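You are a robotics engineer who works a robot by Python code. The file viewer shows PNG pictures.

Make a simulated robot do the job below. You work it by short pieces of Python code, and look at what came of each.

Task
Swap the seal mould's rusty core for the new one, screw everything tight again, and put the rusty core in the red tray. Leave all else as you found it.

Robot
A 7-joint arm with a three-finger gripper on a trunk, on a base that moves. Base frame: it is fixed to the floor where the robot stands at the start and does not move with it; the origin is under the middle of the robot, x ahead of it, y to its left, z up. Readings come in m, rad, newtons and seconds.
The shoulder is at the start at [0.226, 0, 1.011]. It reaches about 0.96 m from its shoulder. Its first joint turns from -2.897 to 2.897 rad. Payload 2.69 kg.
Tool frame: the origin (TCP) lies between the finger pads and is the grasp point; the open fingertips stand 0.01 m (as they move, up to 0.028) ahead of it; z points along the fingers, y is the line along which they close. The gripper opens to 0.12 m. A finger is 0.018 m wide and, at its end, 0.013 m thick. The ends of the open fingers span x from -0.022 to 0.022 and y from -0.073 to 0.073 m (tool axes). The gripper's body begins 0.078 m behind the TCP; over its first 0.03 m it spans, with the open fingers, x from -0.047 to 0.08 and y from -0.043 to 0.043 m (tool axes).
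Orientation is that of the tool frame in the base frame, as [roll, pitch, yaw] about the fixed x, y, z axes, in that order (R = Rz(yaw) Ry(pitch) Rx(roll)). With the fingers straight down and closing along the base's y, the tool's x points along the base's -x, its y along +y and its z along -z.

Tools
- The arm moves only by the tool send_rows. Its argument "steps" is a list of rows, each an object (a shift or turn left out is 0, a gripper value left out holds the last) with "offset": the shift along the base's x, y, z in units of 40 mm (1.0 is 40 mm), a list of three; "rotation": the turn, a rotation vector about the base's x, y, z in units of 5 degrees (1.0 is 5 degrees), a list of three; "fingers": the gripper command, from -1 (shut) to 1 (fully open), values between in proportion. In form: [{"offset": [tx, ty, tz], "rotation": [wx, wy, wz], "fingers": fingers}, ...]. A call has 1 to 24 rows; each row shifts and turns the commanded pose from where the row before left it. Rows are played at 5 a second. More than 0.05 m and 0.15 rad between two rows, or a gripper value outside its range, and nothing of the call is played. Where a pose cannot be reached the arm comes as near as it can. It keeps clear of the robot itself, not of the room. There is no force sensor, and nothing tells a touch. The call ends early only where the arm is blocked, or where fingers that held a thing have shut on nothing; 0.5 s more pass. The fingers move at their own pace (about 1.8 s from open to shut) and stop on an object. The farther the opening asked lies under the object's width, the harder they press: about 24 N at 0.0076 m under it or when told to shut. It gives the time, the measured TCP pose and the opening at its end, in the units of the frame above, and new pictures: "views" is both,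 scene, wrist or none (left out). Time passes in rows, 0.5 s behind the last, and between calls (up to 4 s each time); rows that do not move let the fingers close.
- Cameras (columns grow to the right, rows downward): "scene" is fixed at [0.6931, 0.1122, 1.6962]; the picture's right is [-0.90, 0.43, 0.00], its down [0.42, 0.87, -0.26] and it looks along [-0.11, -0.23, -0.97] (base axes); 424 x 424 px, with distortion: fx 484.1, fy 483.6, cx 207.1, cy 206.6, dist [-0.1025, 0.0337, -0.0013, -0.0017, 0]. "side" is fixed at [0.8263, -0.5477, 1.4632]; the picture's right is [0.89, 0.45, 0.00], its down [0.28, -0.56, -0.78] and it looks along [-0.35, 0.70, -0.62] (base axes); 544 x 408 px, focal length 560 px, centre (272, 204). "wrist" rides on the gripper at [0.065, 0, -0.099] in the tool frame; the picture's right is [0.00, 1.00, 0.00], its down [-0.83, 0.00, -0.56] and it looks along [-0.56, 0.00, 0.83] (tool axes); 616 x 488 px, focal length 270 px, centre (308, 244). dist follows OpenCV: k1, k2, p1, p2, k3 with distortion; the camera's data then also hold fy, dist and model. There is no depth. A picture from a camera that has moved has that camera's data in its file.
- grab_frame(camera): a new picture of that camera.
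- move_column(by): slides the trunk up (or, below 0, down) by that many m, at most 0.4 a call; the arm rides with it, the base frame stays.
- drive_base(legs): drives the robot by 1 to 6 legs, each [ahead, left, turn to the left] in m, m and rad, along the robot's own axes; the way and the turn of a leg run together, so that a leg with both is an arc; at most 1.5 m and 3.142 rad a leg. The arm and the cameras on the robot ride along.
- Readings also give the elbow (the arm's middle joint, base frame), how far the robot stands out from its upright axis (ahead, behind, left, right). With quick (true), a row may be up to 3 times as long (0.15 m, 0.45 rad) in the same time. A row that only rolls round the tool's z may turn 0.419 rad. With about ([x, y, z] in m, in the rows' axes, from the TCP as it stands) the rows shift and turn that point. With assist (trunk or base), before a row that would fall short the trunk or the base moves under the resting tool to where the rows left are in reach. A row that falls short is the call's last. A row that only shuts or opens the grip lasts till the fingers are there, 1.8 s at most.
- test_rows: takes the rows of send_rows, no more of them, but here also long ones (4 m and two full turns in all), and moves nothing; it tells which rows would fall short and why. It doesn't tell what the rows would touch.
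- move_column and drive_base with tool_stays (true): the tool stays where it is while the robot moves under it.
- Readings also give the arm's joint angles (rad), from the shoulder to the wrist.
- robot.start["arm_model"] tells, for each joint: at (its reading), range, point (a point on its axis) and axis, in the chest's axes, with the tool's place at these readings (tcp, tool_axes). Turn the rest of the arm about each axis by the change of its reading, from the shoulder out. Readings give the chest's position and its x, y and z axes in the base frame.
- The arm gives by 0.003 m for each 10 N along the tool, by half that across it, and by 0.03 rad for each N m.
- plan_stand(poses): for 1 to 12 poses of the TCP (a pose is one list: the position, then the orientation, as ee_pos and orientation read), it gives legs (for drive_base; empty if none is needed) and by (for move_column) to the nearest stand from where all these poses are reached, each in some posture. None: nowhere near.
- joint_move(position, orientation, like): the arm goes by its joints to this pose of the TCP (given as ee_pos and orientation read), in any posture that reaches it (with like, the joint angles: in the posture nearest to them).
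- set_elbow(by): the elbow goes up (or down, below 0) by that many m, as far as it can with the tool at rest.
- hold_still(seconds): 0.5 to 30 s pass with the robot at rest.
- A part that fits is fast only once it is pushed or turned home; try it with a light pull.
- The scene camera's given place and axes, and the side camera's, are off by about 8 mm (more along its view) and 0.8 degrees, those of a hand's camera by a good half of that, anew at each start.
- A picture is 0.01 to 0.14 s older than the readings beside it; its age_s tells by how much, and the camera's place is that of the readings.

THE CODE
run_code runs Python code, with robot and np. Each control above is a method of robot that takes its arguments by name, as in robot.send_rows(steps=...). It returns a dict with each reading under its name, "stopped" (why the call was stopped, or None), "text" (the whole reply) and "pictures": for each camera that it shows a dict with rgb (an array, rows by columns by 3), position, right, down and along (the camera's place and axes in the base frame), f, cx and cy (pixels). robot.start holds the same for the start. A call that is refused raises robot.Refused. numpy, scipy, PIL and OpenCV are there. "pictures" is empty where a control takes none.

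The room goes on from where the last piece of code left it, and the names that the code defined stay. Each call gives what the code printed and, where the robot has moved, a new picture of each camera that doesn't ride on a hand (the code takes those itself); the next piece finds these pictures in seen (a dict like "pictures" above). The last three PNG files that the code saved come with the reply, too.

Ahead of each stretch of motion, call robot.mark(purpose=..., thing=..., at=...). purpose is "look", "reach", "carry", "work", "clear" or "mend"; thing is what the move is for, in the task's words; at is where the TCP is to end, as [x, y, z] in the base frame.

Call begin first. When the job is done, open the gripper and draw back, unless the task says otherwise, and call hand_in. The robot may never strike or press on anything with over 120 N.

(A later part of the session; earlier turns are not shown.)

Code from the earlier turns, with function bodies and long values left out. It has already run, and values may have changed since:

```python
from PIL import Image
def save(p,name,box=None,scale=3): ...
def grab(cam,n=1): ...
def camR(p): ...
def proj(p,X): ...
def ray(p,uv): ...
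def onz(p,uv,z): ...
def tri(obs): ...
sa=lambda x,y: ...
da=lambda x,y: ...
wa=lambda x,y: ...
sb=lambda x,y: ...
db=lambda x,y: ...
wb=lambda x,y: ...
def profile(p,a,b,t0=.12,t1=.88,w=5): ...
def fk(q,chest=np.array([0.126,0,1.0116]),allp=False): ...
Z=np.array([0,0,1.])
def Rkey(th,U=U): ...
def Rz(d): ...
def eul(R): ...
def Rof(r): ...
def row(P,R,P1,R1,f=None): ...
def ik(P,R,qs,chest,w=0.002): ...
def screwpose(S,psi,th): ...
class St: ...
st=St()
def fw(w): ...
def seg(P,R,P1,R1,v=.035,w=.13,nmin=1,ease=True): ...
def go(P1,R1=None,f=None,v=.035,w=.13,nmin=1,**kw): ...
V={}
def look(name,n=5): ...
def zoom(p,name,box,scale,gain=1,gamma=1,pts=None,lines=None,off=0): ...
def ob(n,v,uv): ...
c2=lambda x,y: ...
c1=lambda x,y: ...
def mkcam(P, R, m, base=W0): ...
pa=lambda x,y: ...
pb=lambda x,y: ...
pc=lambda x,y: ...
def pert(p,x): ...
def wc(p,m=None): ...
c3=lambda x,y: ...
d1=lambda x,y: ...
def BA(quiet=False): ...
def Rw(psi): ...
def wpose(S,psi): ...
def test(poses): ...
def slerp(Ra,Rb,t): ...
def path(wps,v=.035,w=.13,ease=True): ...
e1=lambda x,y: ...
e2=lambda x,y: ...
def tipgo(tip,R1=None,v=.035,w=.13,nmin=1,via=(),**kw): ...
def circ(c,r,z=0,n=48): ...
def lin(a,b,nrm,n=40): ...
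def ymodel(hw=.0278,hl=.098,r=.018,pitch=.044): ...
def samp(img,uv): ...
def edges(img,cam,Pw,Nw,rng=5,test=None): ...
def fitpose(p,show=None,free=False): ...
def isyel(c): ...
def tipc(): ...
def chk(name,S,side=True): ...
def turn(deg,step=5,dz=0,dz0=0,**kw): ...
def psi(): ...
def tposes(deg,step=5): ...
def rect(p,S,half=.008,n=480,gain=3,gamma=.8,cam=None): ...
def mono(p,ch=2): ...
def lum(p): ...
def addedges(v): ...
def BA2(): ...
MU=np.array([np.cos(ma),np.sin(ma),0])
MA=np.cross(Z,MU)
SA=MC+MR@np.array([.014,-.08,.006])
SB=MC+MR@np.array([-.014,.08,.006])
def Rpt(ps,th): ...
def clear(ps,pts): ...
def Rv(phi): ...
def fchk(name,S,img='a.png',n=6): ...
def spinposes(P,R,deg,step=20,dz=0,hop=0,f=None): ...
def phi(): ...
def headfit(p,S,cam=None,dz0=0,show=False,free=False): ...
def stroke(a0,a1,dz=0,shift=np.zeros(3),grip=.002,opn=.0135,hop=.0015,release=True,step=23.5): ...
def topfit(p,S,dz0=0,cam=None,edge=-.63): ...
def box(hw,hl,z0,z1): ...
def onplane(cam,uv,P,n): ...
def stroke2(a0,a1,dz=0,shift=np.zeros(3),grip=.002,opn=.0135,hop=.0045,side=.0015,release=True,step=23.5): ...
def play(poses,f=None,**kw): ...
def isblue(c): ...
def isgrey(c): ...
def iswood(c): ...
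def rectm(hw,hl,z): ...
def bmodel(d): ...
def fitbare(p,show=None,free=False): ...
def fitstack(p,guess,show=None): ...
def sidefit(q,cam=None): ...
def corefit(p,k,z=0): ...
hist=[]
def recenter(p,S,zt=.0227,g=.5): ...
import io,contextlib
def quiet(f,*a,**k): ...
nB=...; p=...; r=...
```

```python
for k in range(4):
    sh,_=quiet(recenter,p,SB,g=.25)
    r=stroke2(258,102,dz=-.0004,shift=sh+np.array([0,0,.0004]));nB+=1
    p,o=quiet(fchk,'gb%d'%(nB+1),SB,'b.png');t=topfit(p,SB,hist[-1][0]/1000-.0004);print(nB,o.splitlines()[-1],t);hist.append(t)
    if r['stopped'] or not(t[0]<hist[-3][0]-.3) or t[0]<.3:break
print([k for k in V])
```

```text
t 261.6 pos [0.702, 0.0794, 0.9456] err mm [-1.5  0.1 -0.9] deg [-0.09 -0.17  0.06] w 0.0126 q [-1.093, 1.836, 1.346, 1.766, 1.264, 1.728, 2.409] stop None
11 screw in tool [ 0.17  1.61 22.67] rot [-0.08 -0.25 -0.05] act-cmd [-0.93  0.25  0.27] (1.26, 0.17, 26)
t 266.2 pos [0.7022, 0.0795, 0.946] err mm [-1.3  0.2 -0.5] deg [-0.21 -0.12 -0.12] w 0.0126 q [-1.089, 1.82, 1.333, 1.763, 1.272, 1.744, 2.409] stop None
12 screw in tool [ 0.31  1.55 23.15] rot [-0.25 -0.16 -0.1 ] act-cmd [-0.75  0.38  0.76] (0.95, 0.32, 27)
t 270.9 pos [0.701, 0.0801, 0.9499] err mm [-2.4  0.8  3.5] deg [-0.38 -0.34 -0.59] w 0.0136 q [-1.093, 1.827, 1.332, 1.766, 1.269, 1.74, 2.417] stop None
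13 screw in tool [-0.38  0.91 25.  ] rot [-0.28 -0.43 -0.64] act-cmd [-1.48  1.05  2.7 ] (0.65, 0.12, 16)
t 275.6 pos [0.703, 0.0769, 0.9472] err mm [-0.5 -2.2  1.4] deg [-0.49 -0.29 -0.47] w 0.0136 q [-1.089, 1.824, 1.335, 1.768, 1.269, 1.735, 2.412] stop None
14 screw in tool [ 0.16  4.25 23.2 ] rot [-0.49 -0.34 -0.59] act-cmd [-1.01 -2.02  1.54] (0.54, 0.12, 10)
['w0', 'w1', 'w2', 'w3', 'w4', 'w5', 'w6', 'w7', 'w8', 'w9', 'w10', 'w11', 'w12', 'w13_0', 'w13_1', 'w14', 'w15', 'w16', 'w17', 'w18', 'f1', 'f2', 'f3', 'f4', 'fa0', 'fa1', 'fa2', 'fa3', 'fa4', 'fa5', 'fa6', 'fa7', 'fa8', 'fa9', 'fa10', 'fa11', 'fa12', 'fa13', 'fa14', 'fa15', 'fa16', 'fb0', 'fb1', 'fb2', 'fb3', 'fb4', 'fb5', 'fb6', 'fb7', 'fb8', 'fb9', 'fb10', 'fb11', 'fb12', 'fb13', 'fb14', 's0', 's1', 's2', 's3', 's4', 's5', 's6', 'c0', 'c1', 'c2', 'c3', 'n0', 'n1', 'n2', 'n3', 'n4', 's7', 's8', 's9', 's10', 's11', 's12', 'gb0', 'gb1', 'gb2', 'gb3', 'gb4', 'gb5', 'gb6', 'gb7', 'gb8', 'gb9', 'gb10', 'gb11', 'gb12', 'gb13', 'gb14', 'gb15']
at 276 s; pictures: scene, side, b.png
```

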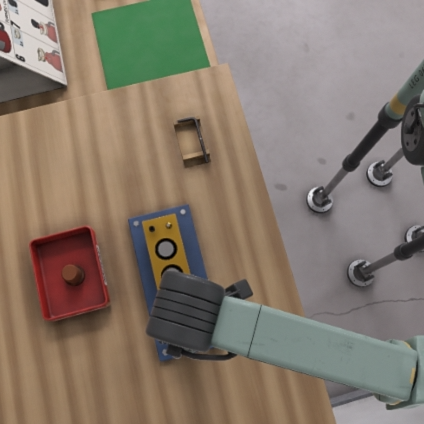

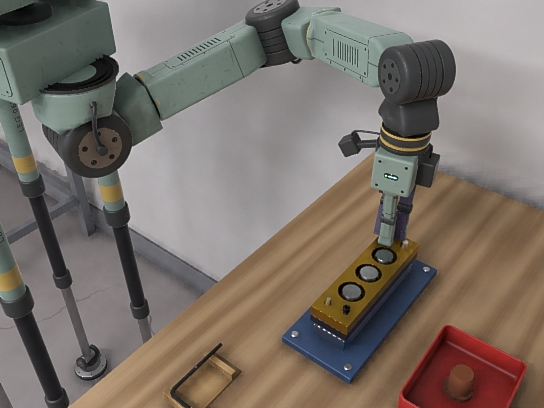

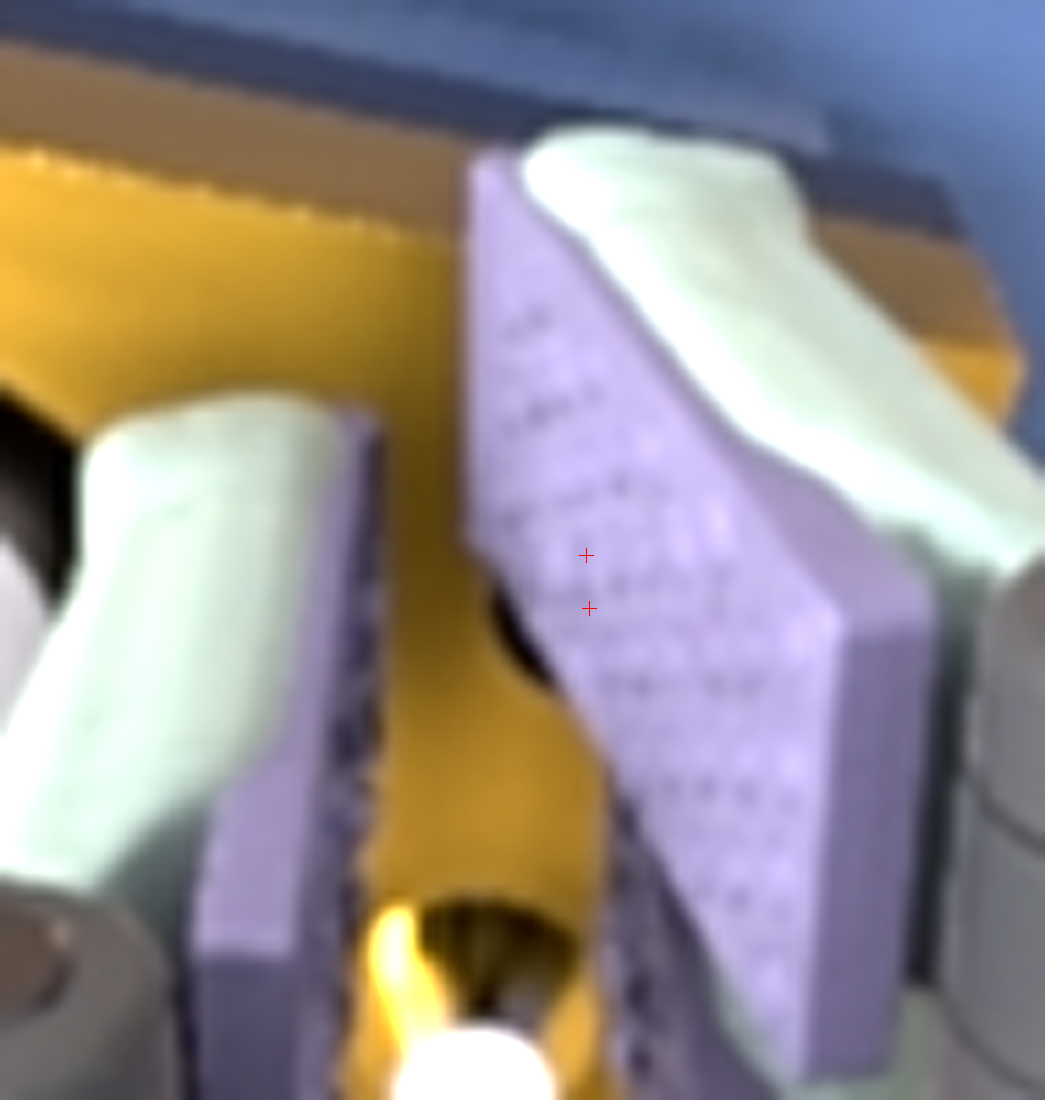

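```python
ims=[zoom(V[k],None,(230,120,420,340),4,gain=1.5,pts=proj(V[k]['cam'],[SB,SB-Z*.006])) for k in ('gb13','gb14','gb15')]
Image.fromarray(np.hstack(ims)).save('a.png')
g=grab('side',6);zoom(g,'b.png',(340,160,450,290),8,gain=1.4)
print(st.r['text'])
```

```text
side noise 1.0846741193230507
time_s: 275.6
ee_pos: [0.703, 0.0769, 0.9472]
orientation: [-3.133, 0.005, 3.137]
width: 0.0136
joint angles: [-1.089, 1.824, 1.335, 1.768, 1.269, 1.735, 2.412]
elbow: [0.4179, 0.2898, 1.1103]
joints allow a turn about the tool's z of: [0.524, -5.411]
trunk travel left (down, up): [-0.588, 0.025]
robot x, y, heading: [0.0015, -0.0031, -0.001]
stands out: [0.753, 0.306, 0.362, 0.306]
chest position: [0.1254, 0.0001, 1.0107]
chest axes: [[1.0, -0.0003, 0.0002], [0.0003, 1.0, 0.0003], [-0.0002, -0.0003, 1.0]]
at 276 s; pictures: b.png
```

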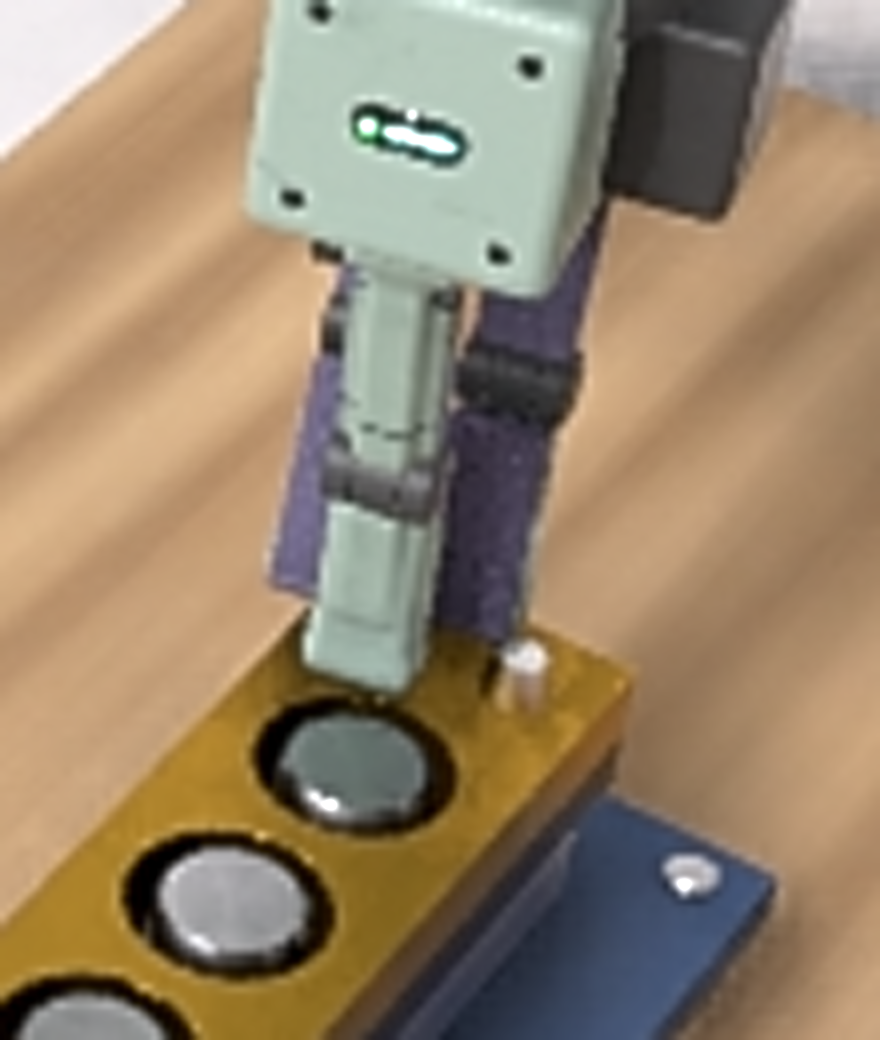

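View /tmp/a.png

```text
The path /tmp/a.png does not exist. Please provide a valid path.
```

```python
ims=[zoom(V[k],None,(260,140,400,320),4,gain=1.5,pts=proj(V[k]['cam'],[SB,SB-Z*.006])) for k in ('gb13','gb14','gb15')]
Image.fromarray(np.hstack(ims)).save('a.png')
```

```text
at 276 s; pictures: a.png
```

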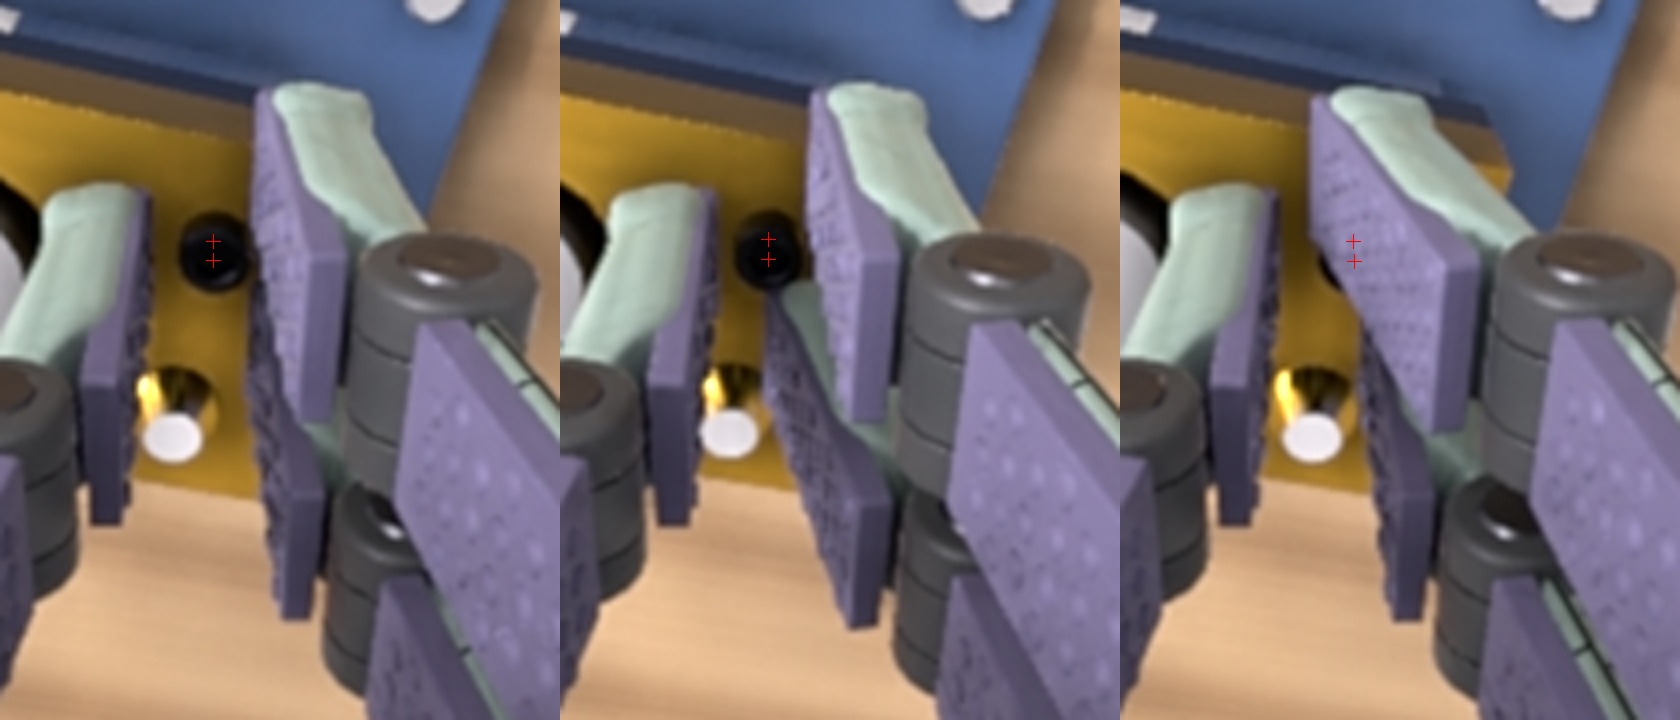

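```python
Pn=st.P+Z*.014
robot.mark(purpose='clear',thing='second screw',at=Pn.tolist())
r=play([(st.P+Z*.006,st.R,fw(.0165)),(Pn,st.R,None)])
p=fchk('gb16',SB,'b.png',10);print(topfit(p,SB,.0003),headfit(p,SB))
for k in ('fb0','fb1','fb2'):
    q=V[k];print(k,np.degrees(np.arctan2(q['R'][:,1]@MA,q['R'][:,1]@MU)).round(),q['P'],topfit(q,SB,.0003),headfit(q,SB))
Image.fromarray(np.hstack([rect(lum(p),SB),rect(lum(V['fb0']),SB)])).save('a.png')
```

```text
t 276.5 pos [0.7021, 0.0791, 0.959] err mm [-1.4 -0.  -0.8] deg [-0.61  0.23 -0.41] w 0.0172 q [-1.086, 1.836, 1.321, 1.747, 1.25, 1.756, 2.419] stop None
gb16 cam in tool [ 0.0662  0.0006 -0.0991] [-26.4482 -26.3742  86.9179]
fit n 189 rms px 0.15 dP mm [ 0.19 -0.08 -1.29] dR deg [ 0.03 -0.04  0.01] dims [ 0.02 -0.   -0.03]
screw in tool [-0.28  2.49 33.58] rot [-0.57  0.19 -0.41] act-cmd [-1.18 -0.12 -2.1 ]
(0.78, 0.2, 23) (np.float64(0.97), 43, array([-0.9, -0. ,  0. ]))
fb0 102.0 [0.7034 0.079  0.9542] (0.45, 0.14, 32) (np.float64(0.3), 62, array([-0.53, -0.  ,  0.  ]))
fb1 -102.0 [0.7033 0.0824 0.9479] (0.4, -0.06, 31) (np.float64(0.55), 62, array([-0.74,  0.  ,  0.  ]))
fb2 -102.0 [0.7041 0.0823 0.9467] (0.75, -0.07, 28) (np.float64(0.84), 58, array([-0.69,  0.  ,  0.  ]))
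at 276 s; pictures: scene, side, b.png, a.png
```

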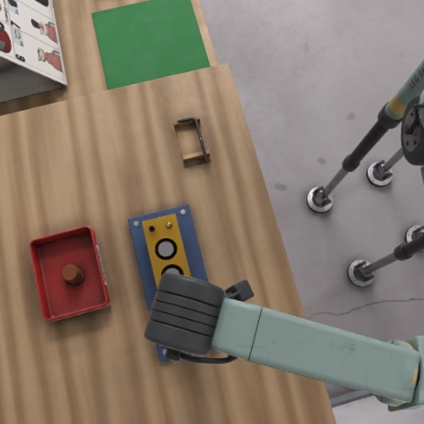

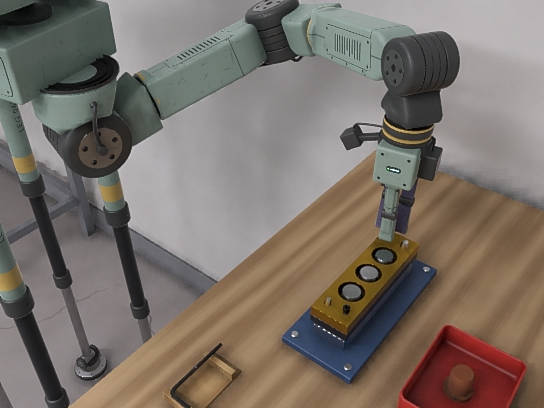

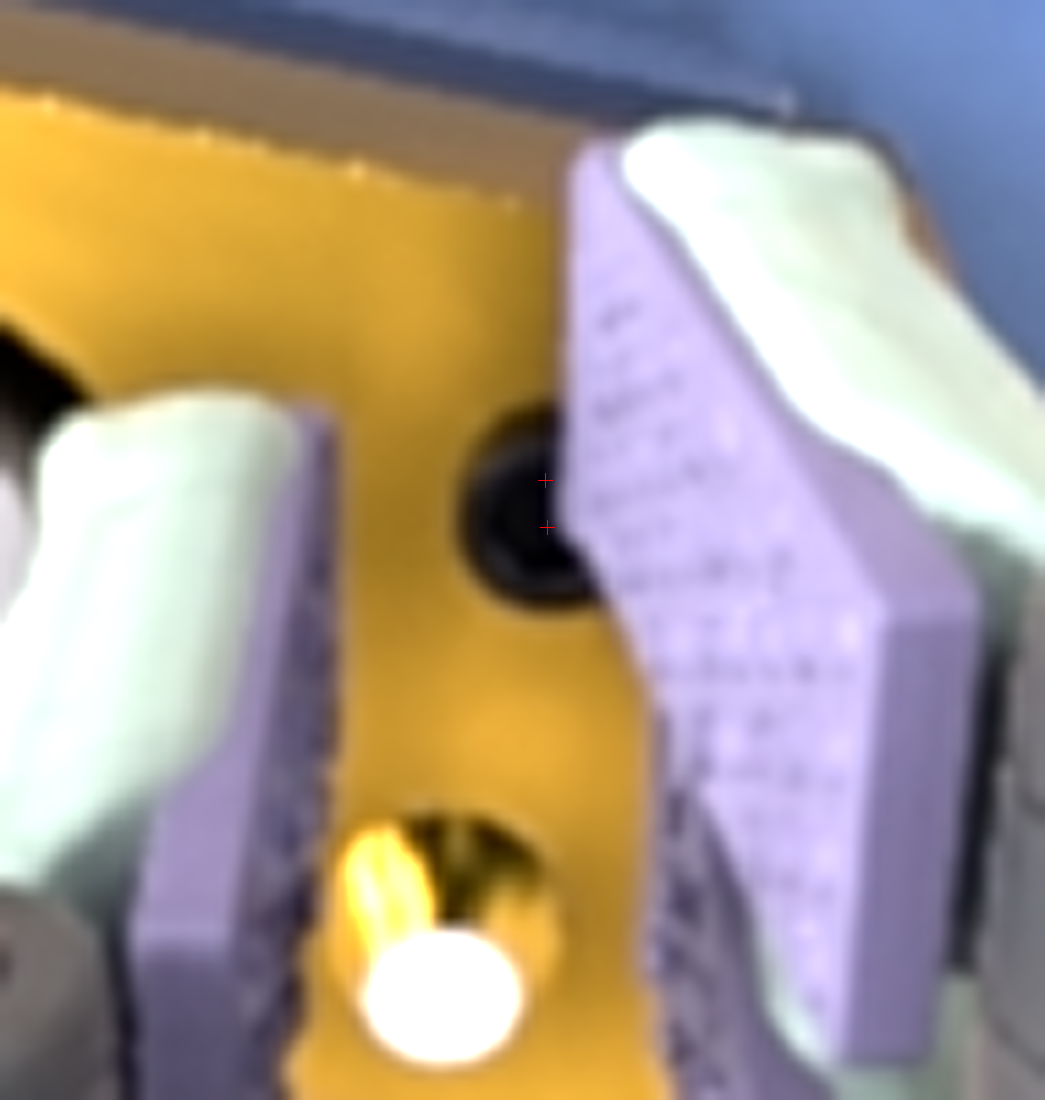

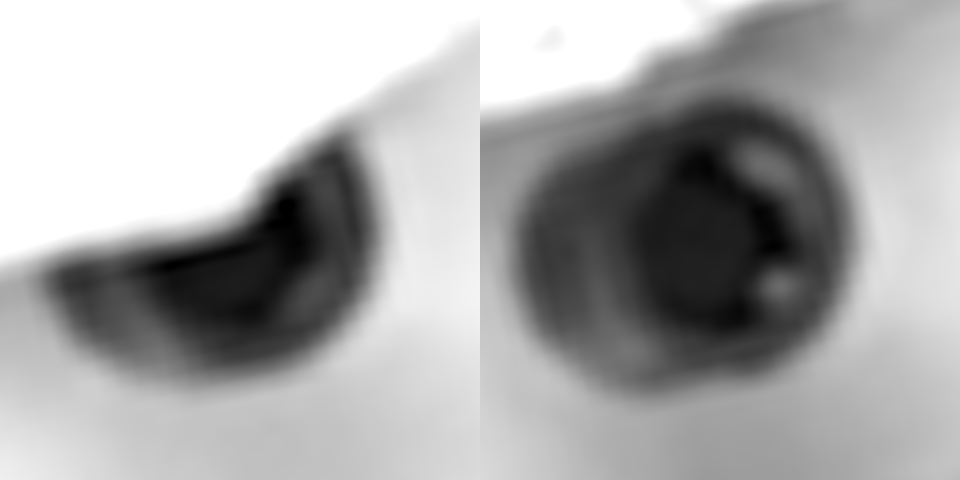

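```python
p=fchk('gb17',SB,'b.png',10);print(topfit(p,SB,.0003),headfit(p,SB))
r=robot.grab_frame(camera='wrist');print(r['text'])
```

```text
gb17 cam in tool [ 0.0662  0.0006 -0.0991] [-26.4482 -26.3742  86.9179]
fit n 189 rms px 0.15 dP mm [ 0.19 -0.08 -1.29] dR deg [ 0.03 -0.04  0.01] dims [ 0.02 -0.   -0.03]
screw in tool [-0.28  2.49 33.58] rot [-0.57  0.19 -0.41] act-cmd [-1.18 -0.12 -2.1 ]
(0.78, 0.2, 23) (np.float64(0.96), 43, array([-0.89, -0.  ,  0.  ]))
taken
at 276 s; pictures: b.png
```

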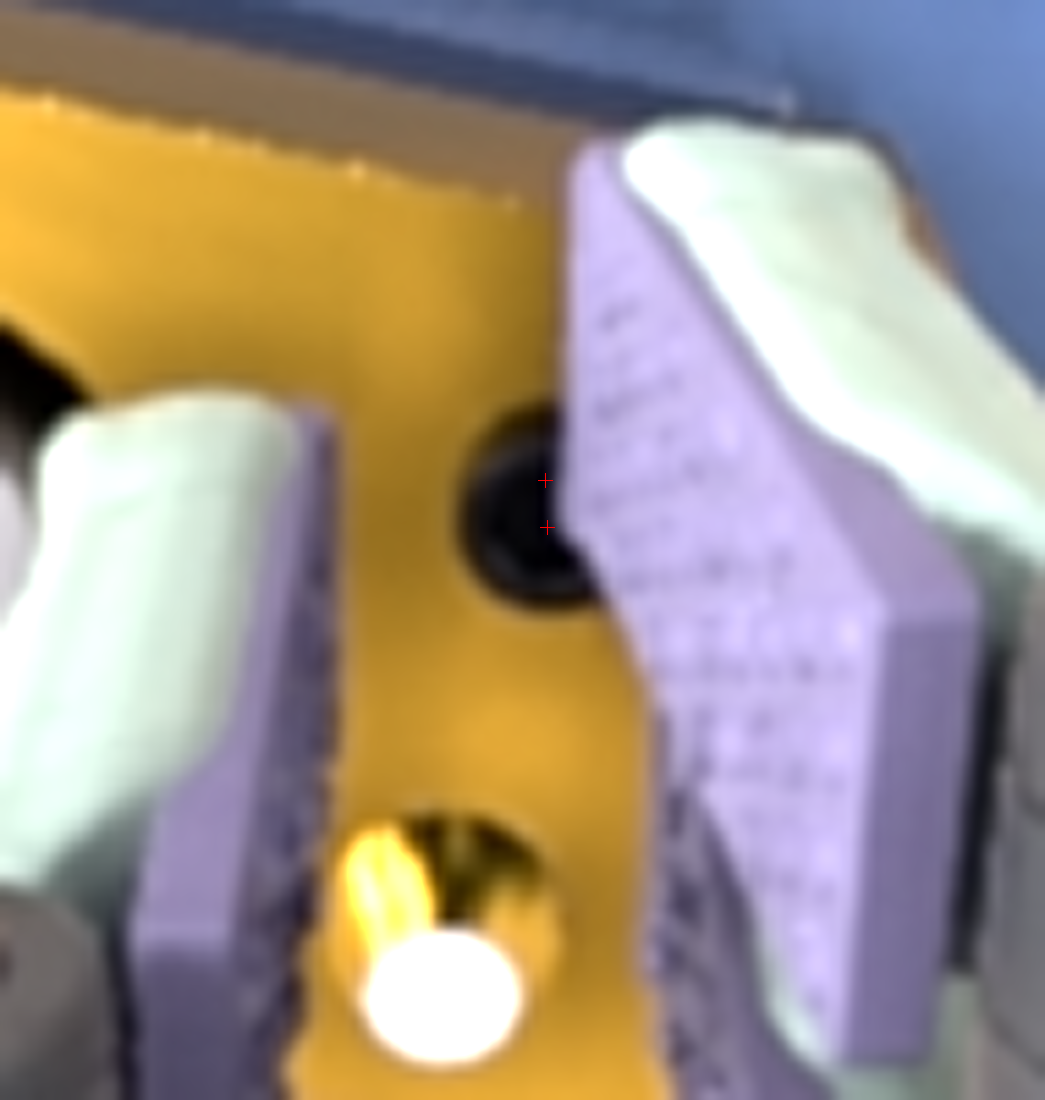

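```python
bs=[]
for k in ('fa12','fa13','fa14','fa15','fa16'):
    (Pf,Rf),_=quiet(fitpose,V[k]);bs.append(Pf-V[k]['Pc'])
biasA=np.mean(bs,0);print(biasA*1000)
PA1=SA-Rv(32)@np.array([0,.0015,.036])-biasA
n=15;wts=np.ones(n);wts[0]=wts[-1]=.5;s=np.cumsum(wts)/wts.sum()
ps=[(st.P+(PA1-st.P)*t+Z*.012*min(1,t*6,(1-t)*6),Rv(102+290*t),None) for t in s]
print(test(ps))
robot.mark(purpose='reach',thing='first screw',at=(PA1-Z*.012).tolist())
r=play(ps,quick=True)
p=fchk('ga0',SA,'b.png',8);print(topfit(p,SA,.0045),topfit(p,SB,.0003))
```

```text
[-1.429  -0.4007 -0.395 ]
every row is in reach
t 280.0 pos [0.696, -0.0813, 0.9614] err mm [-1.2 -0.   0.9] deg [-0.1   0.43  0.2 ] w 0.0168 q [-0.787, 1.986, 1.424, 1.761, 1.129, 1.627, -2.944] stop None
ga0 cam in tool [ 0.0649 -0.0005 -0.0979] [-26.5063 -26.2797  86.9049]
fit n 133 rms px 0.16 dP mm [-0.14 -0.17 -0.65] dR deg [-0.03 -0.   -0.06] dims [ 0.01 -0.    0.02]
screw in tool [-0.2   1.62 36.64] rot [-0.12  0.43  0.15] act-cmd [-1.32 -0.21  0.25]
(5.01, 0.36, 35) (nan, 0, 0)
at 280 s; pictures: scene, side, b.png
```

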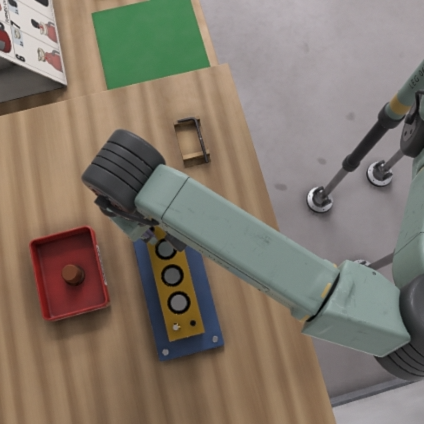

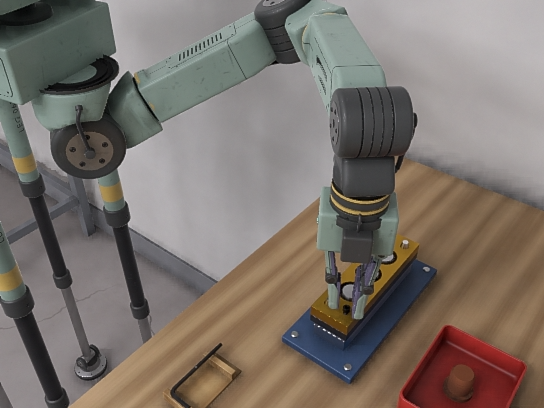

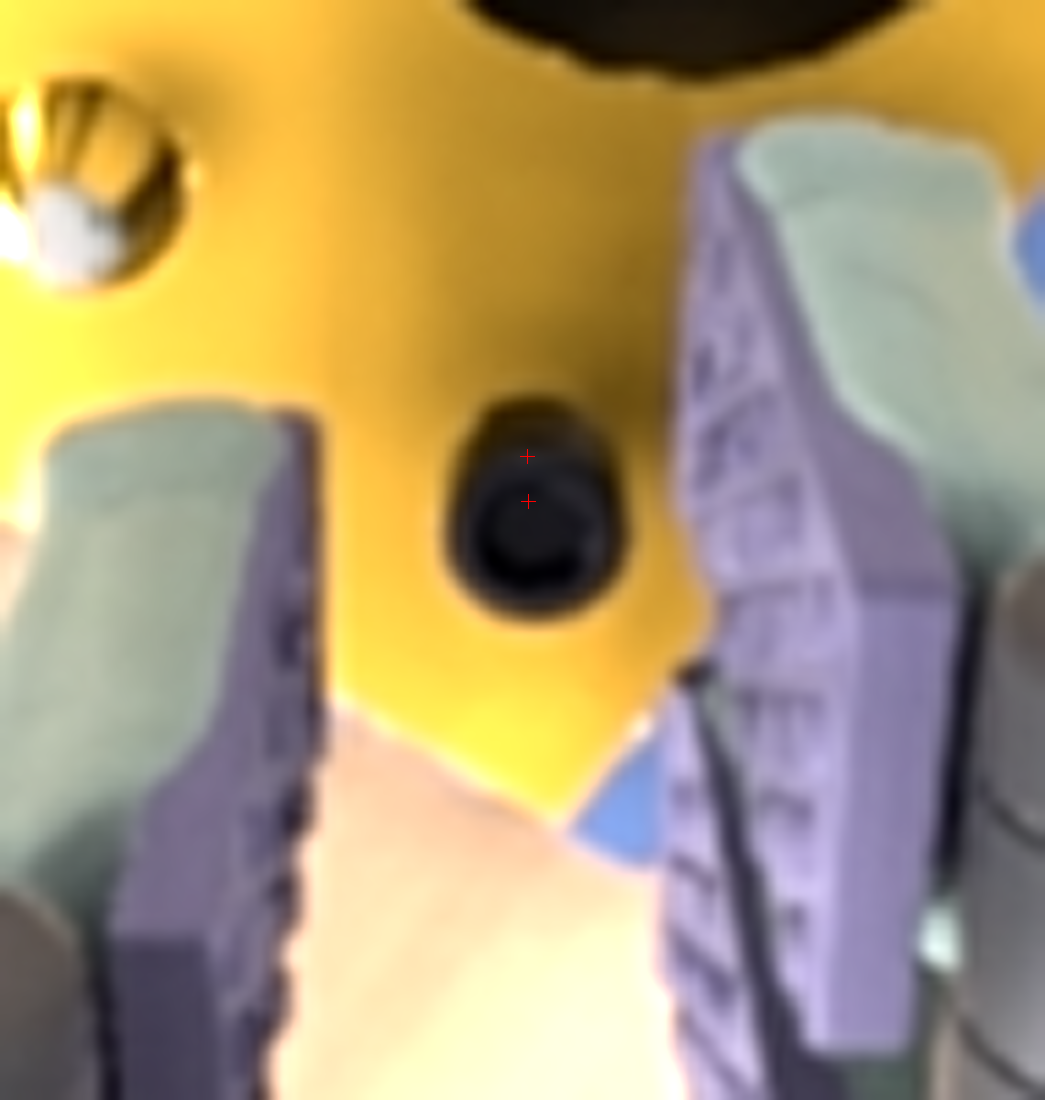

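```python
Pn=st.P+st.R@np.array([-.0002,.0002,.0122])
robot.mark(purpose='work',thing='first screw',at=Pn.tolist())
ps=[((st.P+Pn)/2,st.R,None),(Pn,st.R,None),(Pn,st.R,None),(Pn,st.R,fw(.002))]
ps+=spinposes(Pn,st.R,-115,23.5,dz=-.001);P_,R_=ps[-1][:2];ps+=[(P_,R_,None),(P_,R_,fw(.0135))]
r=play(ps);nA=1
p,o=quiet(fchk,'ga1',SA,'b.png');t=topfit(p,SA,.0047);print(nA,o.splitlines()[-1],t);histA=[t]
for k in range(2):
    if r['stopped']:break
    sh,_=quiet(recenter,p,SA,zt=.023,g=.25)
    r=stroke(32,-83,dz=-.0005,shift=sh+np.array([0,0,.0005]));nA+=1
    p,o=quiet(fchk,'ga%d'%nA,SA,'b.png');t=topfit(p,SA,histA[-1][0]/1000-.0003);print(nA,o.splitlines()[-1],t);histA.append(t)
```

```text
t 283.0 pos [0.6998, -0.0782, 0.9482] err mm [0.8 1.2 0.9] deg [-0.    0.35 -0.42] w 0.0131 q [-0.759, 1.812, 1.323, 1.775, 1.278, 1.761, -0.983] stop None
1 screw in tool [-0.97  3.14 23.7 ] rot [ 0.05  0.36 -0.41] act-cmd [-0.4   1.2   0.49] (4.09, -0.02, 23)
Traceback (most recent call last):
  File "code78", line 11, in <module>
    r=stroke(32,-83,dz=-.0005,shift=sh+np.array([0,0,.0005]));nA+=1
  File "code37", line 27, in stroke
    return play(ps)
  File "code46", line 5, in play
    return _play(q,f,**kw)
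  File "code7", line 16, in play
    r=robot.send_rows(steps=rows,**kw)
Refused: row 1 steps farther than a row can; nothing moved
at 283 s; pictures: scene, side, b.png
```

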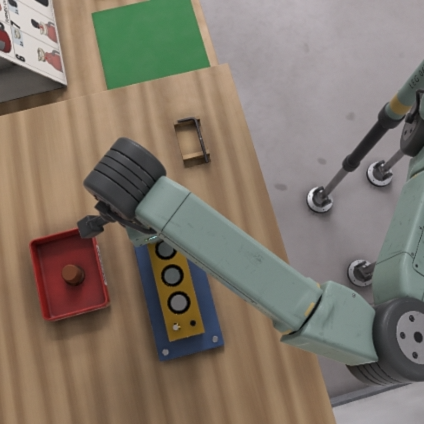

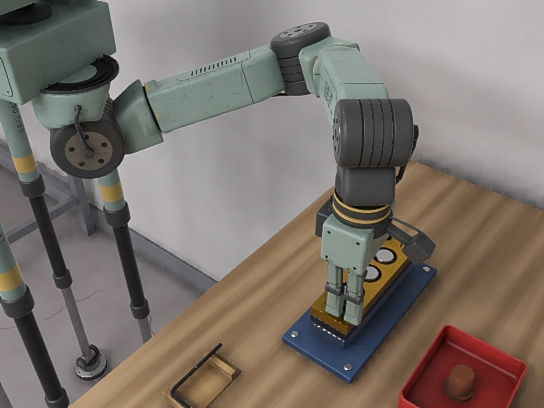

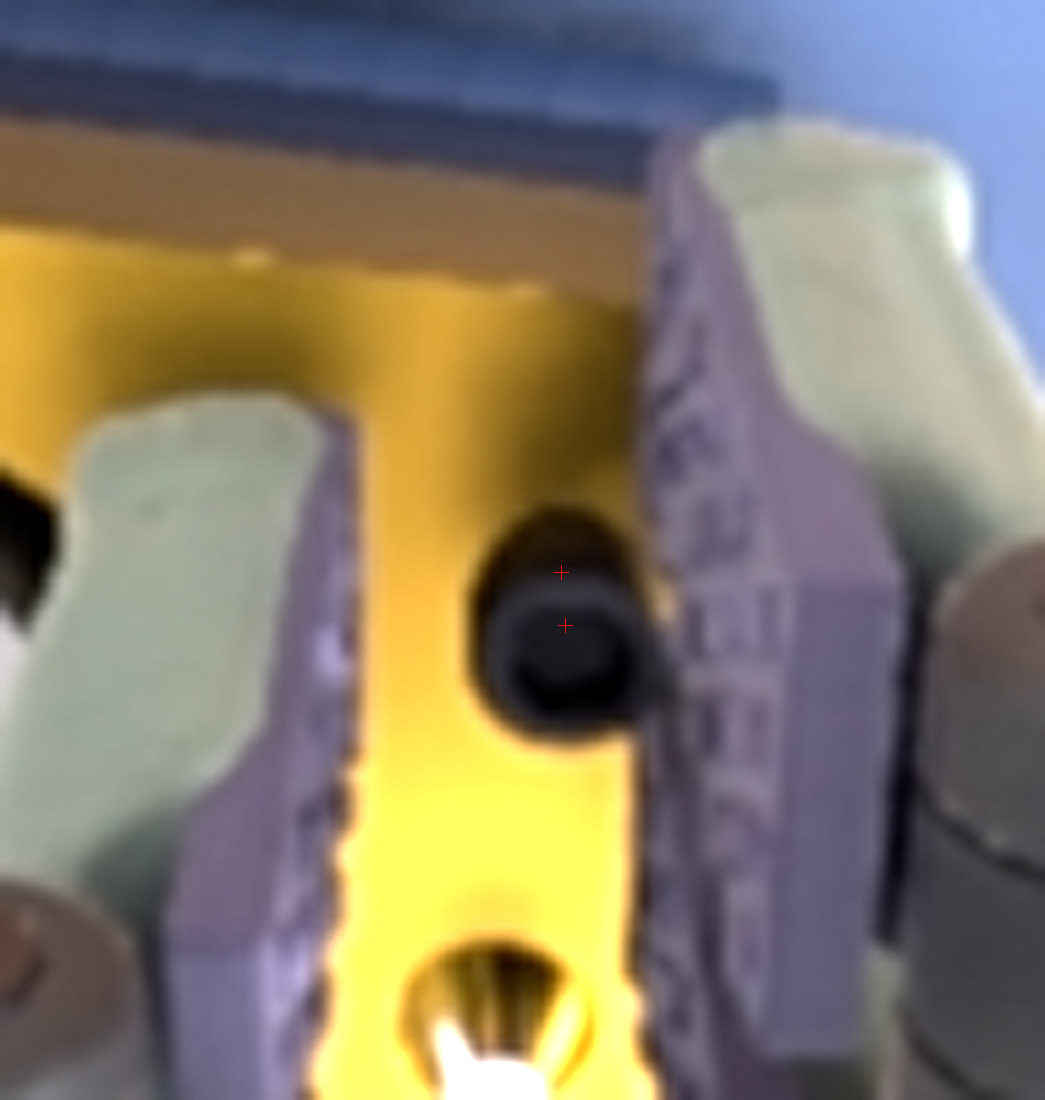

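```python
for k in range(3):
    sh,_=quiet(recenter,p,SA,zt=.023,g=.25)
    r=stroke2(32,-83,dz=-.0005,shift=sh+np.array([0,0,.0005]),hop=.00225,side=.0005);nA+=1
    p,o=quiet(fchk,'ga%d'%nA,SA,'b.png');t=topfit(p,SA,histA[-1][0]/1000-.0003);print(nA,o.splitlines()[-1],t);histA.append(t)
    if r['stopped']:break
```

```text
t 286.8 pos [0.6983, -0.08, 0.9479] err mm [-0.4 -0.2  0.8] deg [-0.03  0.06 -0.42] w 0.013 q [-0.761, 1.822, 1.328, 1.778, 1.271, 1.749, -0.984] stop None
2 screw in tool [-0.55  1.56 23.36] rot [ 0.01  0.09 -0.44] act-cmd [-0.77  0.08  0.36] (3.87, -0.04, 28)
t 290.6 pos [0.6981, -0.0801, 0.9481] err mm [-0.5 -0.3  1.1] deg [-0.03  0.06 -0.36] w 0.013 q [-0.763, 1.829, 1.332, 1.78, 1.264, 1.742, -0.984] stop None
3 screw in tool [-0.29  1.4  23.46] rot [ 0.01  0.08 -0.35] act-cmd [-0.95 -0.06  0.55] (3.6, 0.01, 28)
t 294.4 pos [0.6974, -0.0805, 0.9467] err mm [-1.1 -0.7 -0.2] deg [ 0.4   0.25 -0.19] w 0.013 q [-0.761, 1.836, 1.34, 1.777, 1.26, 1.74, -0.986] stop None
4 screw in tool [ 0.05  1.42 22.46] rot [ 0.42  0.3  -0.21] act-cmd [-1.11 -0.16 -0.33] (3.25, -0.02, 29)
at 294 s; pictures: scene, side, b.png
```

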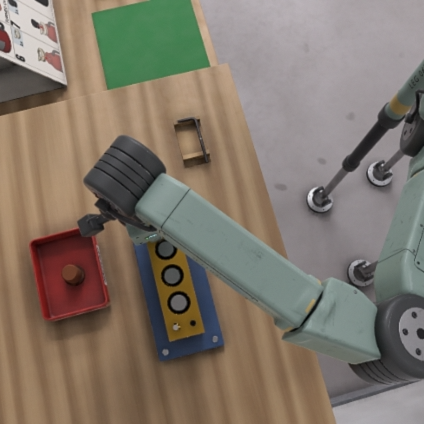

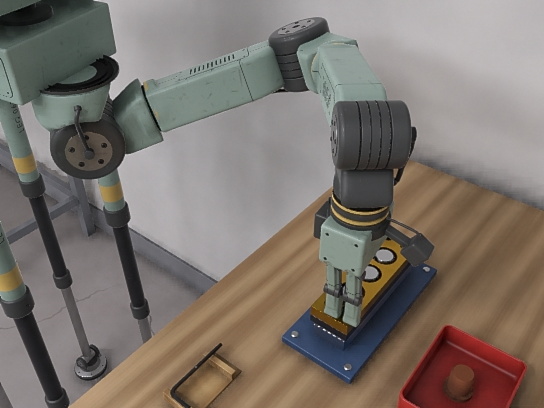

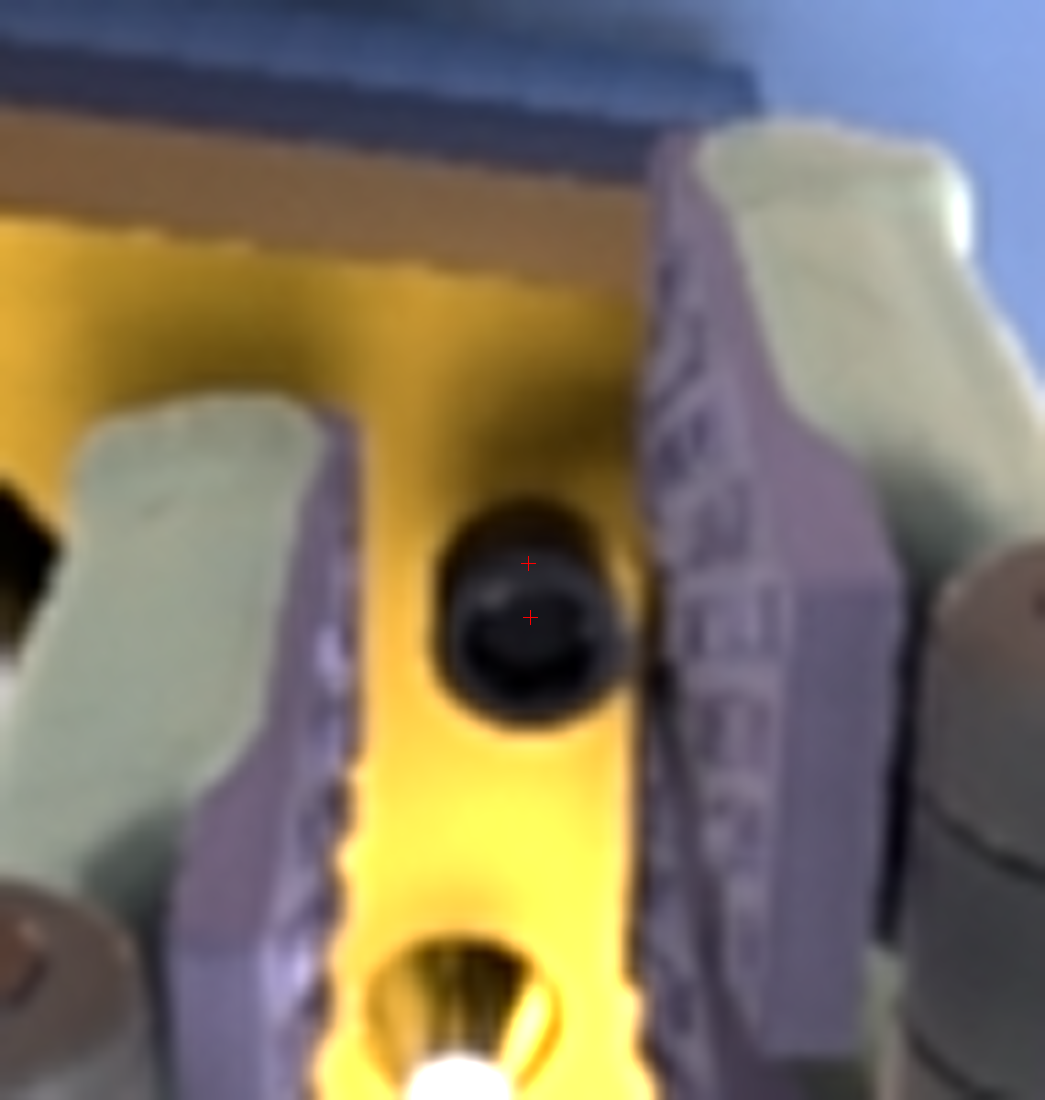

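```python
def fingers_ok(p,ref):
    # purple pad mask must match the reference picture
    def m(q):
        a=q['flt'][160:300,300:345];return (a[...,2]>a[...,1]*1.12)&(a[...,0]>a[...,1]*1.02)&(a[...,2]>45)
    return int((m(p)^m(ref)).sum())
print([fingers_ok(V['ga%d'%i],V['ga4']) for i in (1,2,3)],[fingers_ok(V['gb%d'%i],V['gb10']) for i in (11,12,13,14,15)])
for k in range(11):
    sh,_=quiet(recenter,p,SA,zt=.0227,g=.25)
    r=stroke2(32,-83,dz=-.0003,shift=sh+np.array([0,0,.0003]),hop=.00225,side=.0005);nA+=1
    p,o=quiet(fchk,'ga%d'%nA,SA,'b.png');t=topfit(p,SA,histA[-1][0]/1000-.0003);fo=fingers_ok(p,V['ga4']);print(nA,o.splitlines()[-1],t,fo);histA.append(t)
    if r['stopped'] or not(t[0]<histA[-3][0]-.3) or t[0]<-.1 or fo>300:break
```

```text
[82, 49, 52] [21, 22, 37, 836, 1238]
t 298.2 pos [0.696, -0.0794, 0.9478] err mm [-2.5  0.4  0.8] deg [ 0.03 -0.   -0.13] w 0.013 q [-0.768, 1.841, 1.344, 1.784, 1.255, 1.73, -0.986] stop None
5 screw in tool [ 0.72  1.86 22.82] rot [ 0.11  0.01 -0.1 ] act-cmd [-1.85  0.46 -0.08] (2.95, 0.02, 27) 49
t 302.2 pos [0.6977, -0.0797, 0.9462] err mm [-1.   0.2 -0.8] deg [ 0.31 -0.14 -0.36] w 0.013 q [-0.756, 1.805, 1.316, 1.784, 1.288, 1.766, -0.995] stop None
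6 screw in tool [-0.02  1.38 22.49] rot [ 0.34 -0.08 -0.38] act-cmd [-1.39 -0.08 -0.4 ] (2.51, -0.08, 30) 74
t 306.1 pos [0.6972, -0.0809, 0.9482] err mm [-1.5 -1.   1.1] deg [ 0.32 -0.03 -0.08] w 0.013 q [-0.759, 1.82, 1.328, 1.78, 1.274, 1.752, -0.993] stop None
7 screw in tool [-0.29  1.63 23.37] rot [ 0.33 -0.   -0.14] act-cmd [-1.06  0.15  0.37] (2.33, -0.07, 28) 68
t 309.9 pos [0.6973, -0.0808, 0.948] err mm [-1.3 -0.9  1.1] deg [ 0.19 -0.19 -0.48] w 0.013 q [-0.764, 1.827, 1.333, 1.784, 1.269, 1.742, -0.986] stop None
8 screw in tool [-0.33  1.81 23.22] rot [ 0.22 -0.15 -0.45] act-cmd [-0.97  0.37  0.43] (2.03, 0.0, 27) 75
t 313.7 pos [0.6975, -0.079, 0.9478] err mm [-1.  1.  1.] deg [ 0.25 -0.19 -0.48] w 0.013 q [-0.764, 1.829, 1.335, 1.784, 1.269, 1.74, -0.983] stop None
9 screw in tool [-0.28  1.79 22.54] rot [ 0.23 -0.15 -0.54] act-cmd [-0.91  0.45 -0.15] (1.62, -0.07, 27) 74
t 317.4 pos [0.6971, -0.08, 0.9463] err mm [-1.3  0.1 -0.5] deg [ 0.35 -0.37 -0.13] w 0.013 q [-0.766, 1.847, 1.347, 1.785, 1.257, 1.724, -0.99] stop None
10 screw in tool [ 0.17  0.59 22.49] rot [ 0.39 -0.3  -0.16] act-cmd [-1.44 -0.67 -0.2 ] (1.21, -0.21, 33) 79
t 321.4 pos [0.6981, -0.0797, 0.9474] err mm [-0.4  0.2  0.5] deg [ 0.26 -0.08 -0.13] w 0.013 q [-0.756, 1.805, 1.312, 1.78, 1.285, 1.77, -0.995] stop None
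11 screw in tool [ 0.06  1.76 23.2 ] rot [ 0.27 -0.02 -0.22] act-cmd [-1.21  0.33  0.41] (0.76, -0.12, 30) 77
t 325.2 pos [0.6974, -0.0785, 0.9475] err mm [-1.1  1.5  0.7] deg [ 0.51  0.13 -0.31] w 0.013 q [-0.756, 1.819, 1.328, 1.777, 1.276, 1.759, -0.99] stop None
12 screw in tool [-0.28  1.73 22.35] rot [ 0.52  0.17 -0.36] act-cmd [-0.8   0.28 -0.33] (0.54, -0.09, 29) 63
t 329.1 pos [0.6971, -0.079, 0.9477] err mm [-1.3  1.1  0.8] deg [ 0.14 -0.13 -0.25] w 0.013 q [-0.761, 1.82, 1.328, 1.782, 1.272, 1.747, -0.991] stop None
13 screw in tool [ 0.06  1.04 22.42] rot [ 0.13 -0.05 -0.29] act-cmd [-1.19 -0.12 -0.38] (0.14, -0.12, 33) 61
t 333.0 pos [0.6958, -0.0789, 0.9483] err mm [-2.6  1.1  1.3] deg [ 0.13 -0.24 -0.53] w 0.013 q [-0.766, 1.829, 1.333, 1.787, 1.269, 1.74, -0.986] stop None
14 screw in tool [ 0.35  1.87 23.16] rot [ 0.22 -0.23 -0.51] act-cmd [-1.46  0.59  0.26] (-0.14, -0.13, 31) 80
at 333 s; pictures: scene, side, b.png
```

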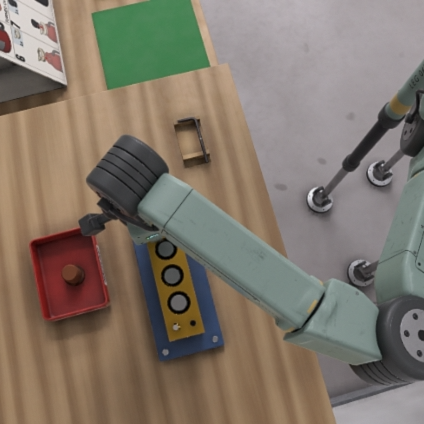

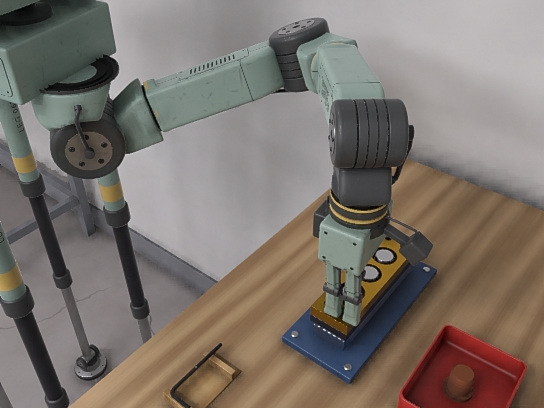

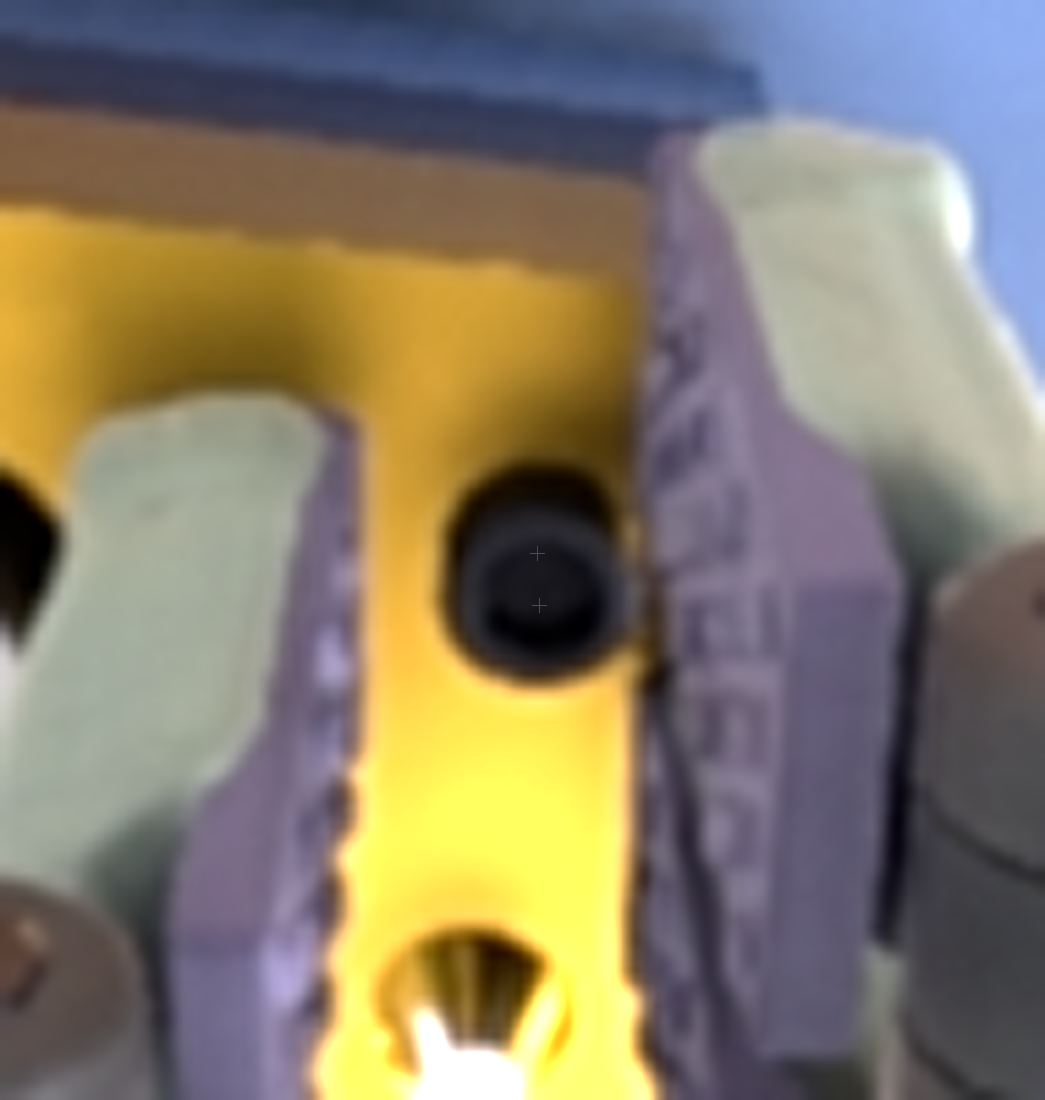

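```python
for k in range(2):
    sh,_=quiet(recenter,p,SA,zt=.0227,g=.25)
    r=stroke2(32,-83,dz=-.0003,shift=sh+np.array([0,0,.0003]),hop=.00225,side=.0005);nA+=1
    p,o=quiet(fchk,'ga%d'%nA,SA,'b.png');t=topfit(p,SA,histA[-1][0]/1000-.0003);fo=fingers_ok(p,V['ga4']);print(nA,o.splitlines()[-1],t,fo);histA.append(t)
    if r['stopped'] or not(t[0]<histA[-2][0]-.15) or fo>300:break
for k in ('f1','f2','f3','f4','fa0'):
    q=V[k];print(k,np.degrees(np.arctan2(q['R'][:,1]@MA,q['R'][:,1]@MU)).round(),q['P'],topfit(q,SA,.0003) if 'cam' in q else None)
```

```text
t 336.8 pos [0.6982, -0.0795, 0.9476] err mm [-0.3  0.6  0.7] deg [ 0.31 -0.14 -0.31] w 0.013 q [-0.766, 1.843, 1.346, 1.782, 1.258, 1.73, -0.983] stop None
15 screw in tool [-0.23  1.62 22.39] rot [ 0.3  -0.1  -0.34] act-cmd [-0.96  0.36 -0.41] (-0.48, -0.06, 31) 80
t 340.6 pos [0.6984, -0.0798, 0.9479] err mm [0.  0.3 0.9] deg [ 0.32 -0.03 -0.31] w 0.0138 q [-0.754, 1.808, 1.318, 1.78, 1.285, 1.765, -0.993] stop None
16 screw in tool [-0.41  1.34 22.79] rot [ 0.33 -0.   -0.37] act-cmd [-0.67  0.05 -0.1 ] (-0.6, -0.1, 32) 216
f1 -83.0 [ 0.6974 -0.0806  0.953 ] (-0.02, -0.17, 35)
f2 -83.0 [ 0.698  -0.0788  0.9479] (0.19, 0.02, 12)
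f3 10.0 [ 0.695  -0.0815  0.948 ] (0.1, 0.11, 12)
f4 9.0 [ 0.6955 -0.0824  0.9483] (0.2, 0.11, 35)
fa0 31.0 [ 0.6957 -0.0837  0.9482] (0.81, 0.09, 24)
at 341 s; pictures: scene, side, b.png
```

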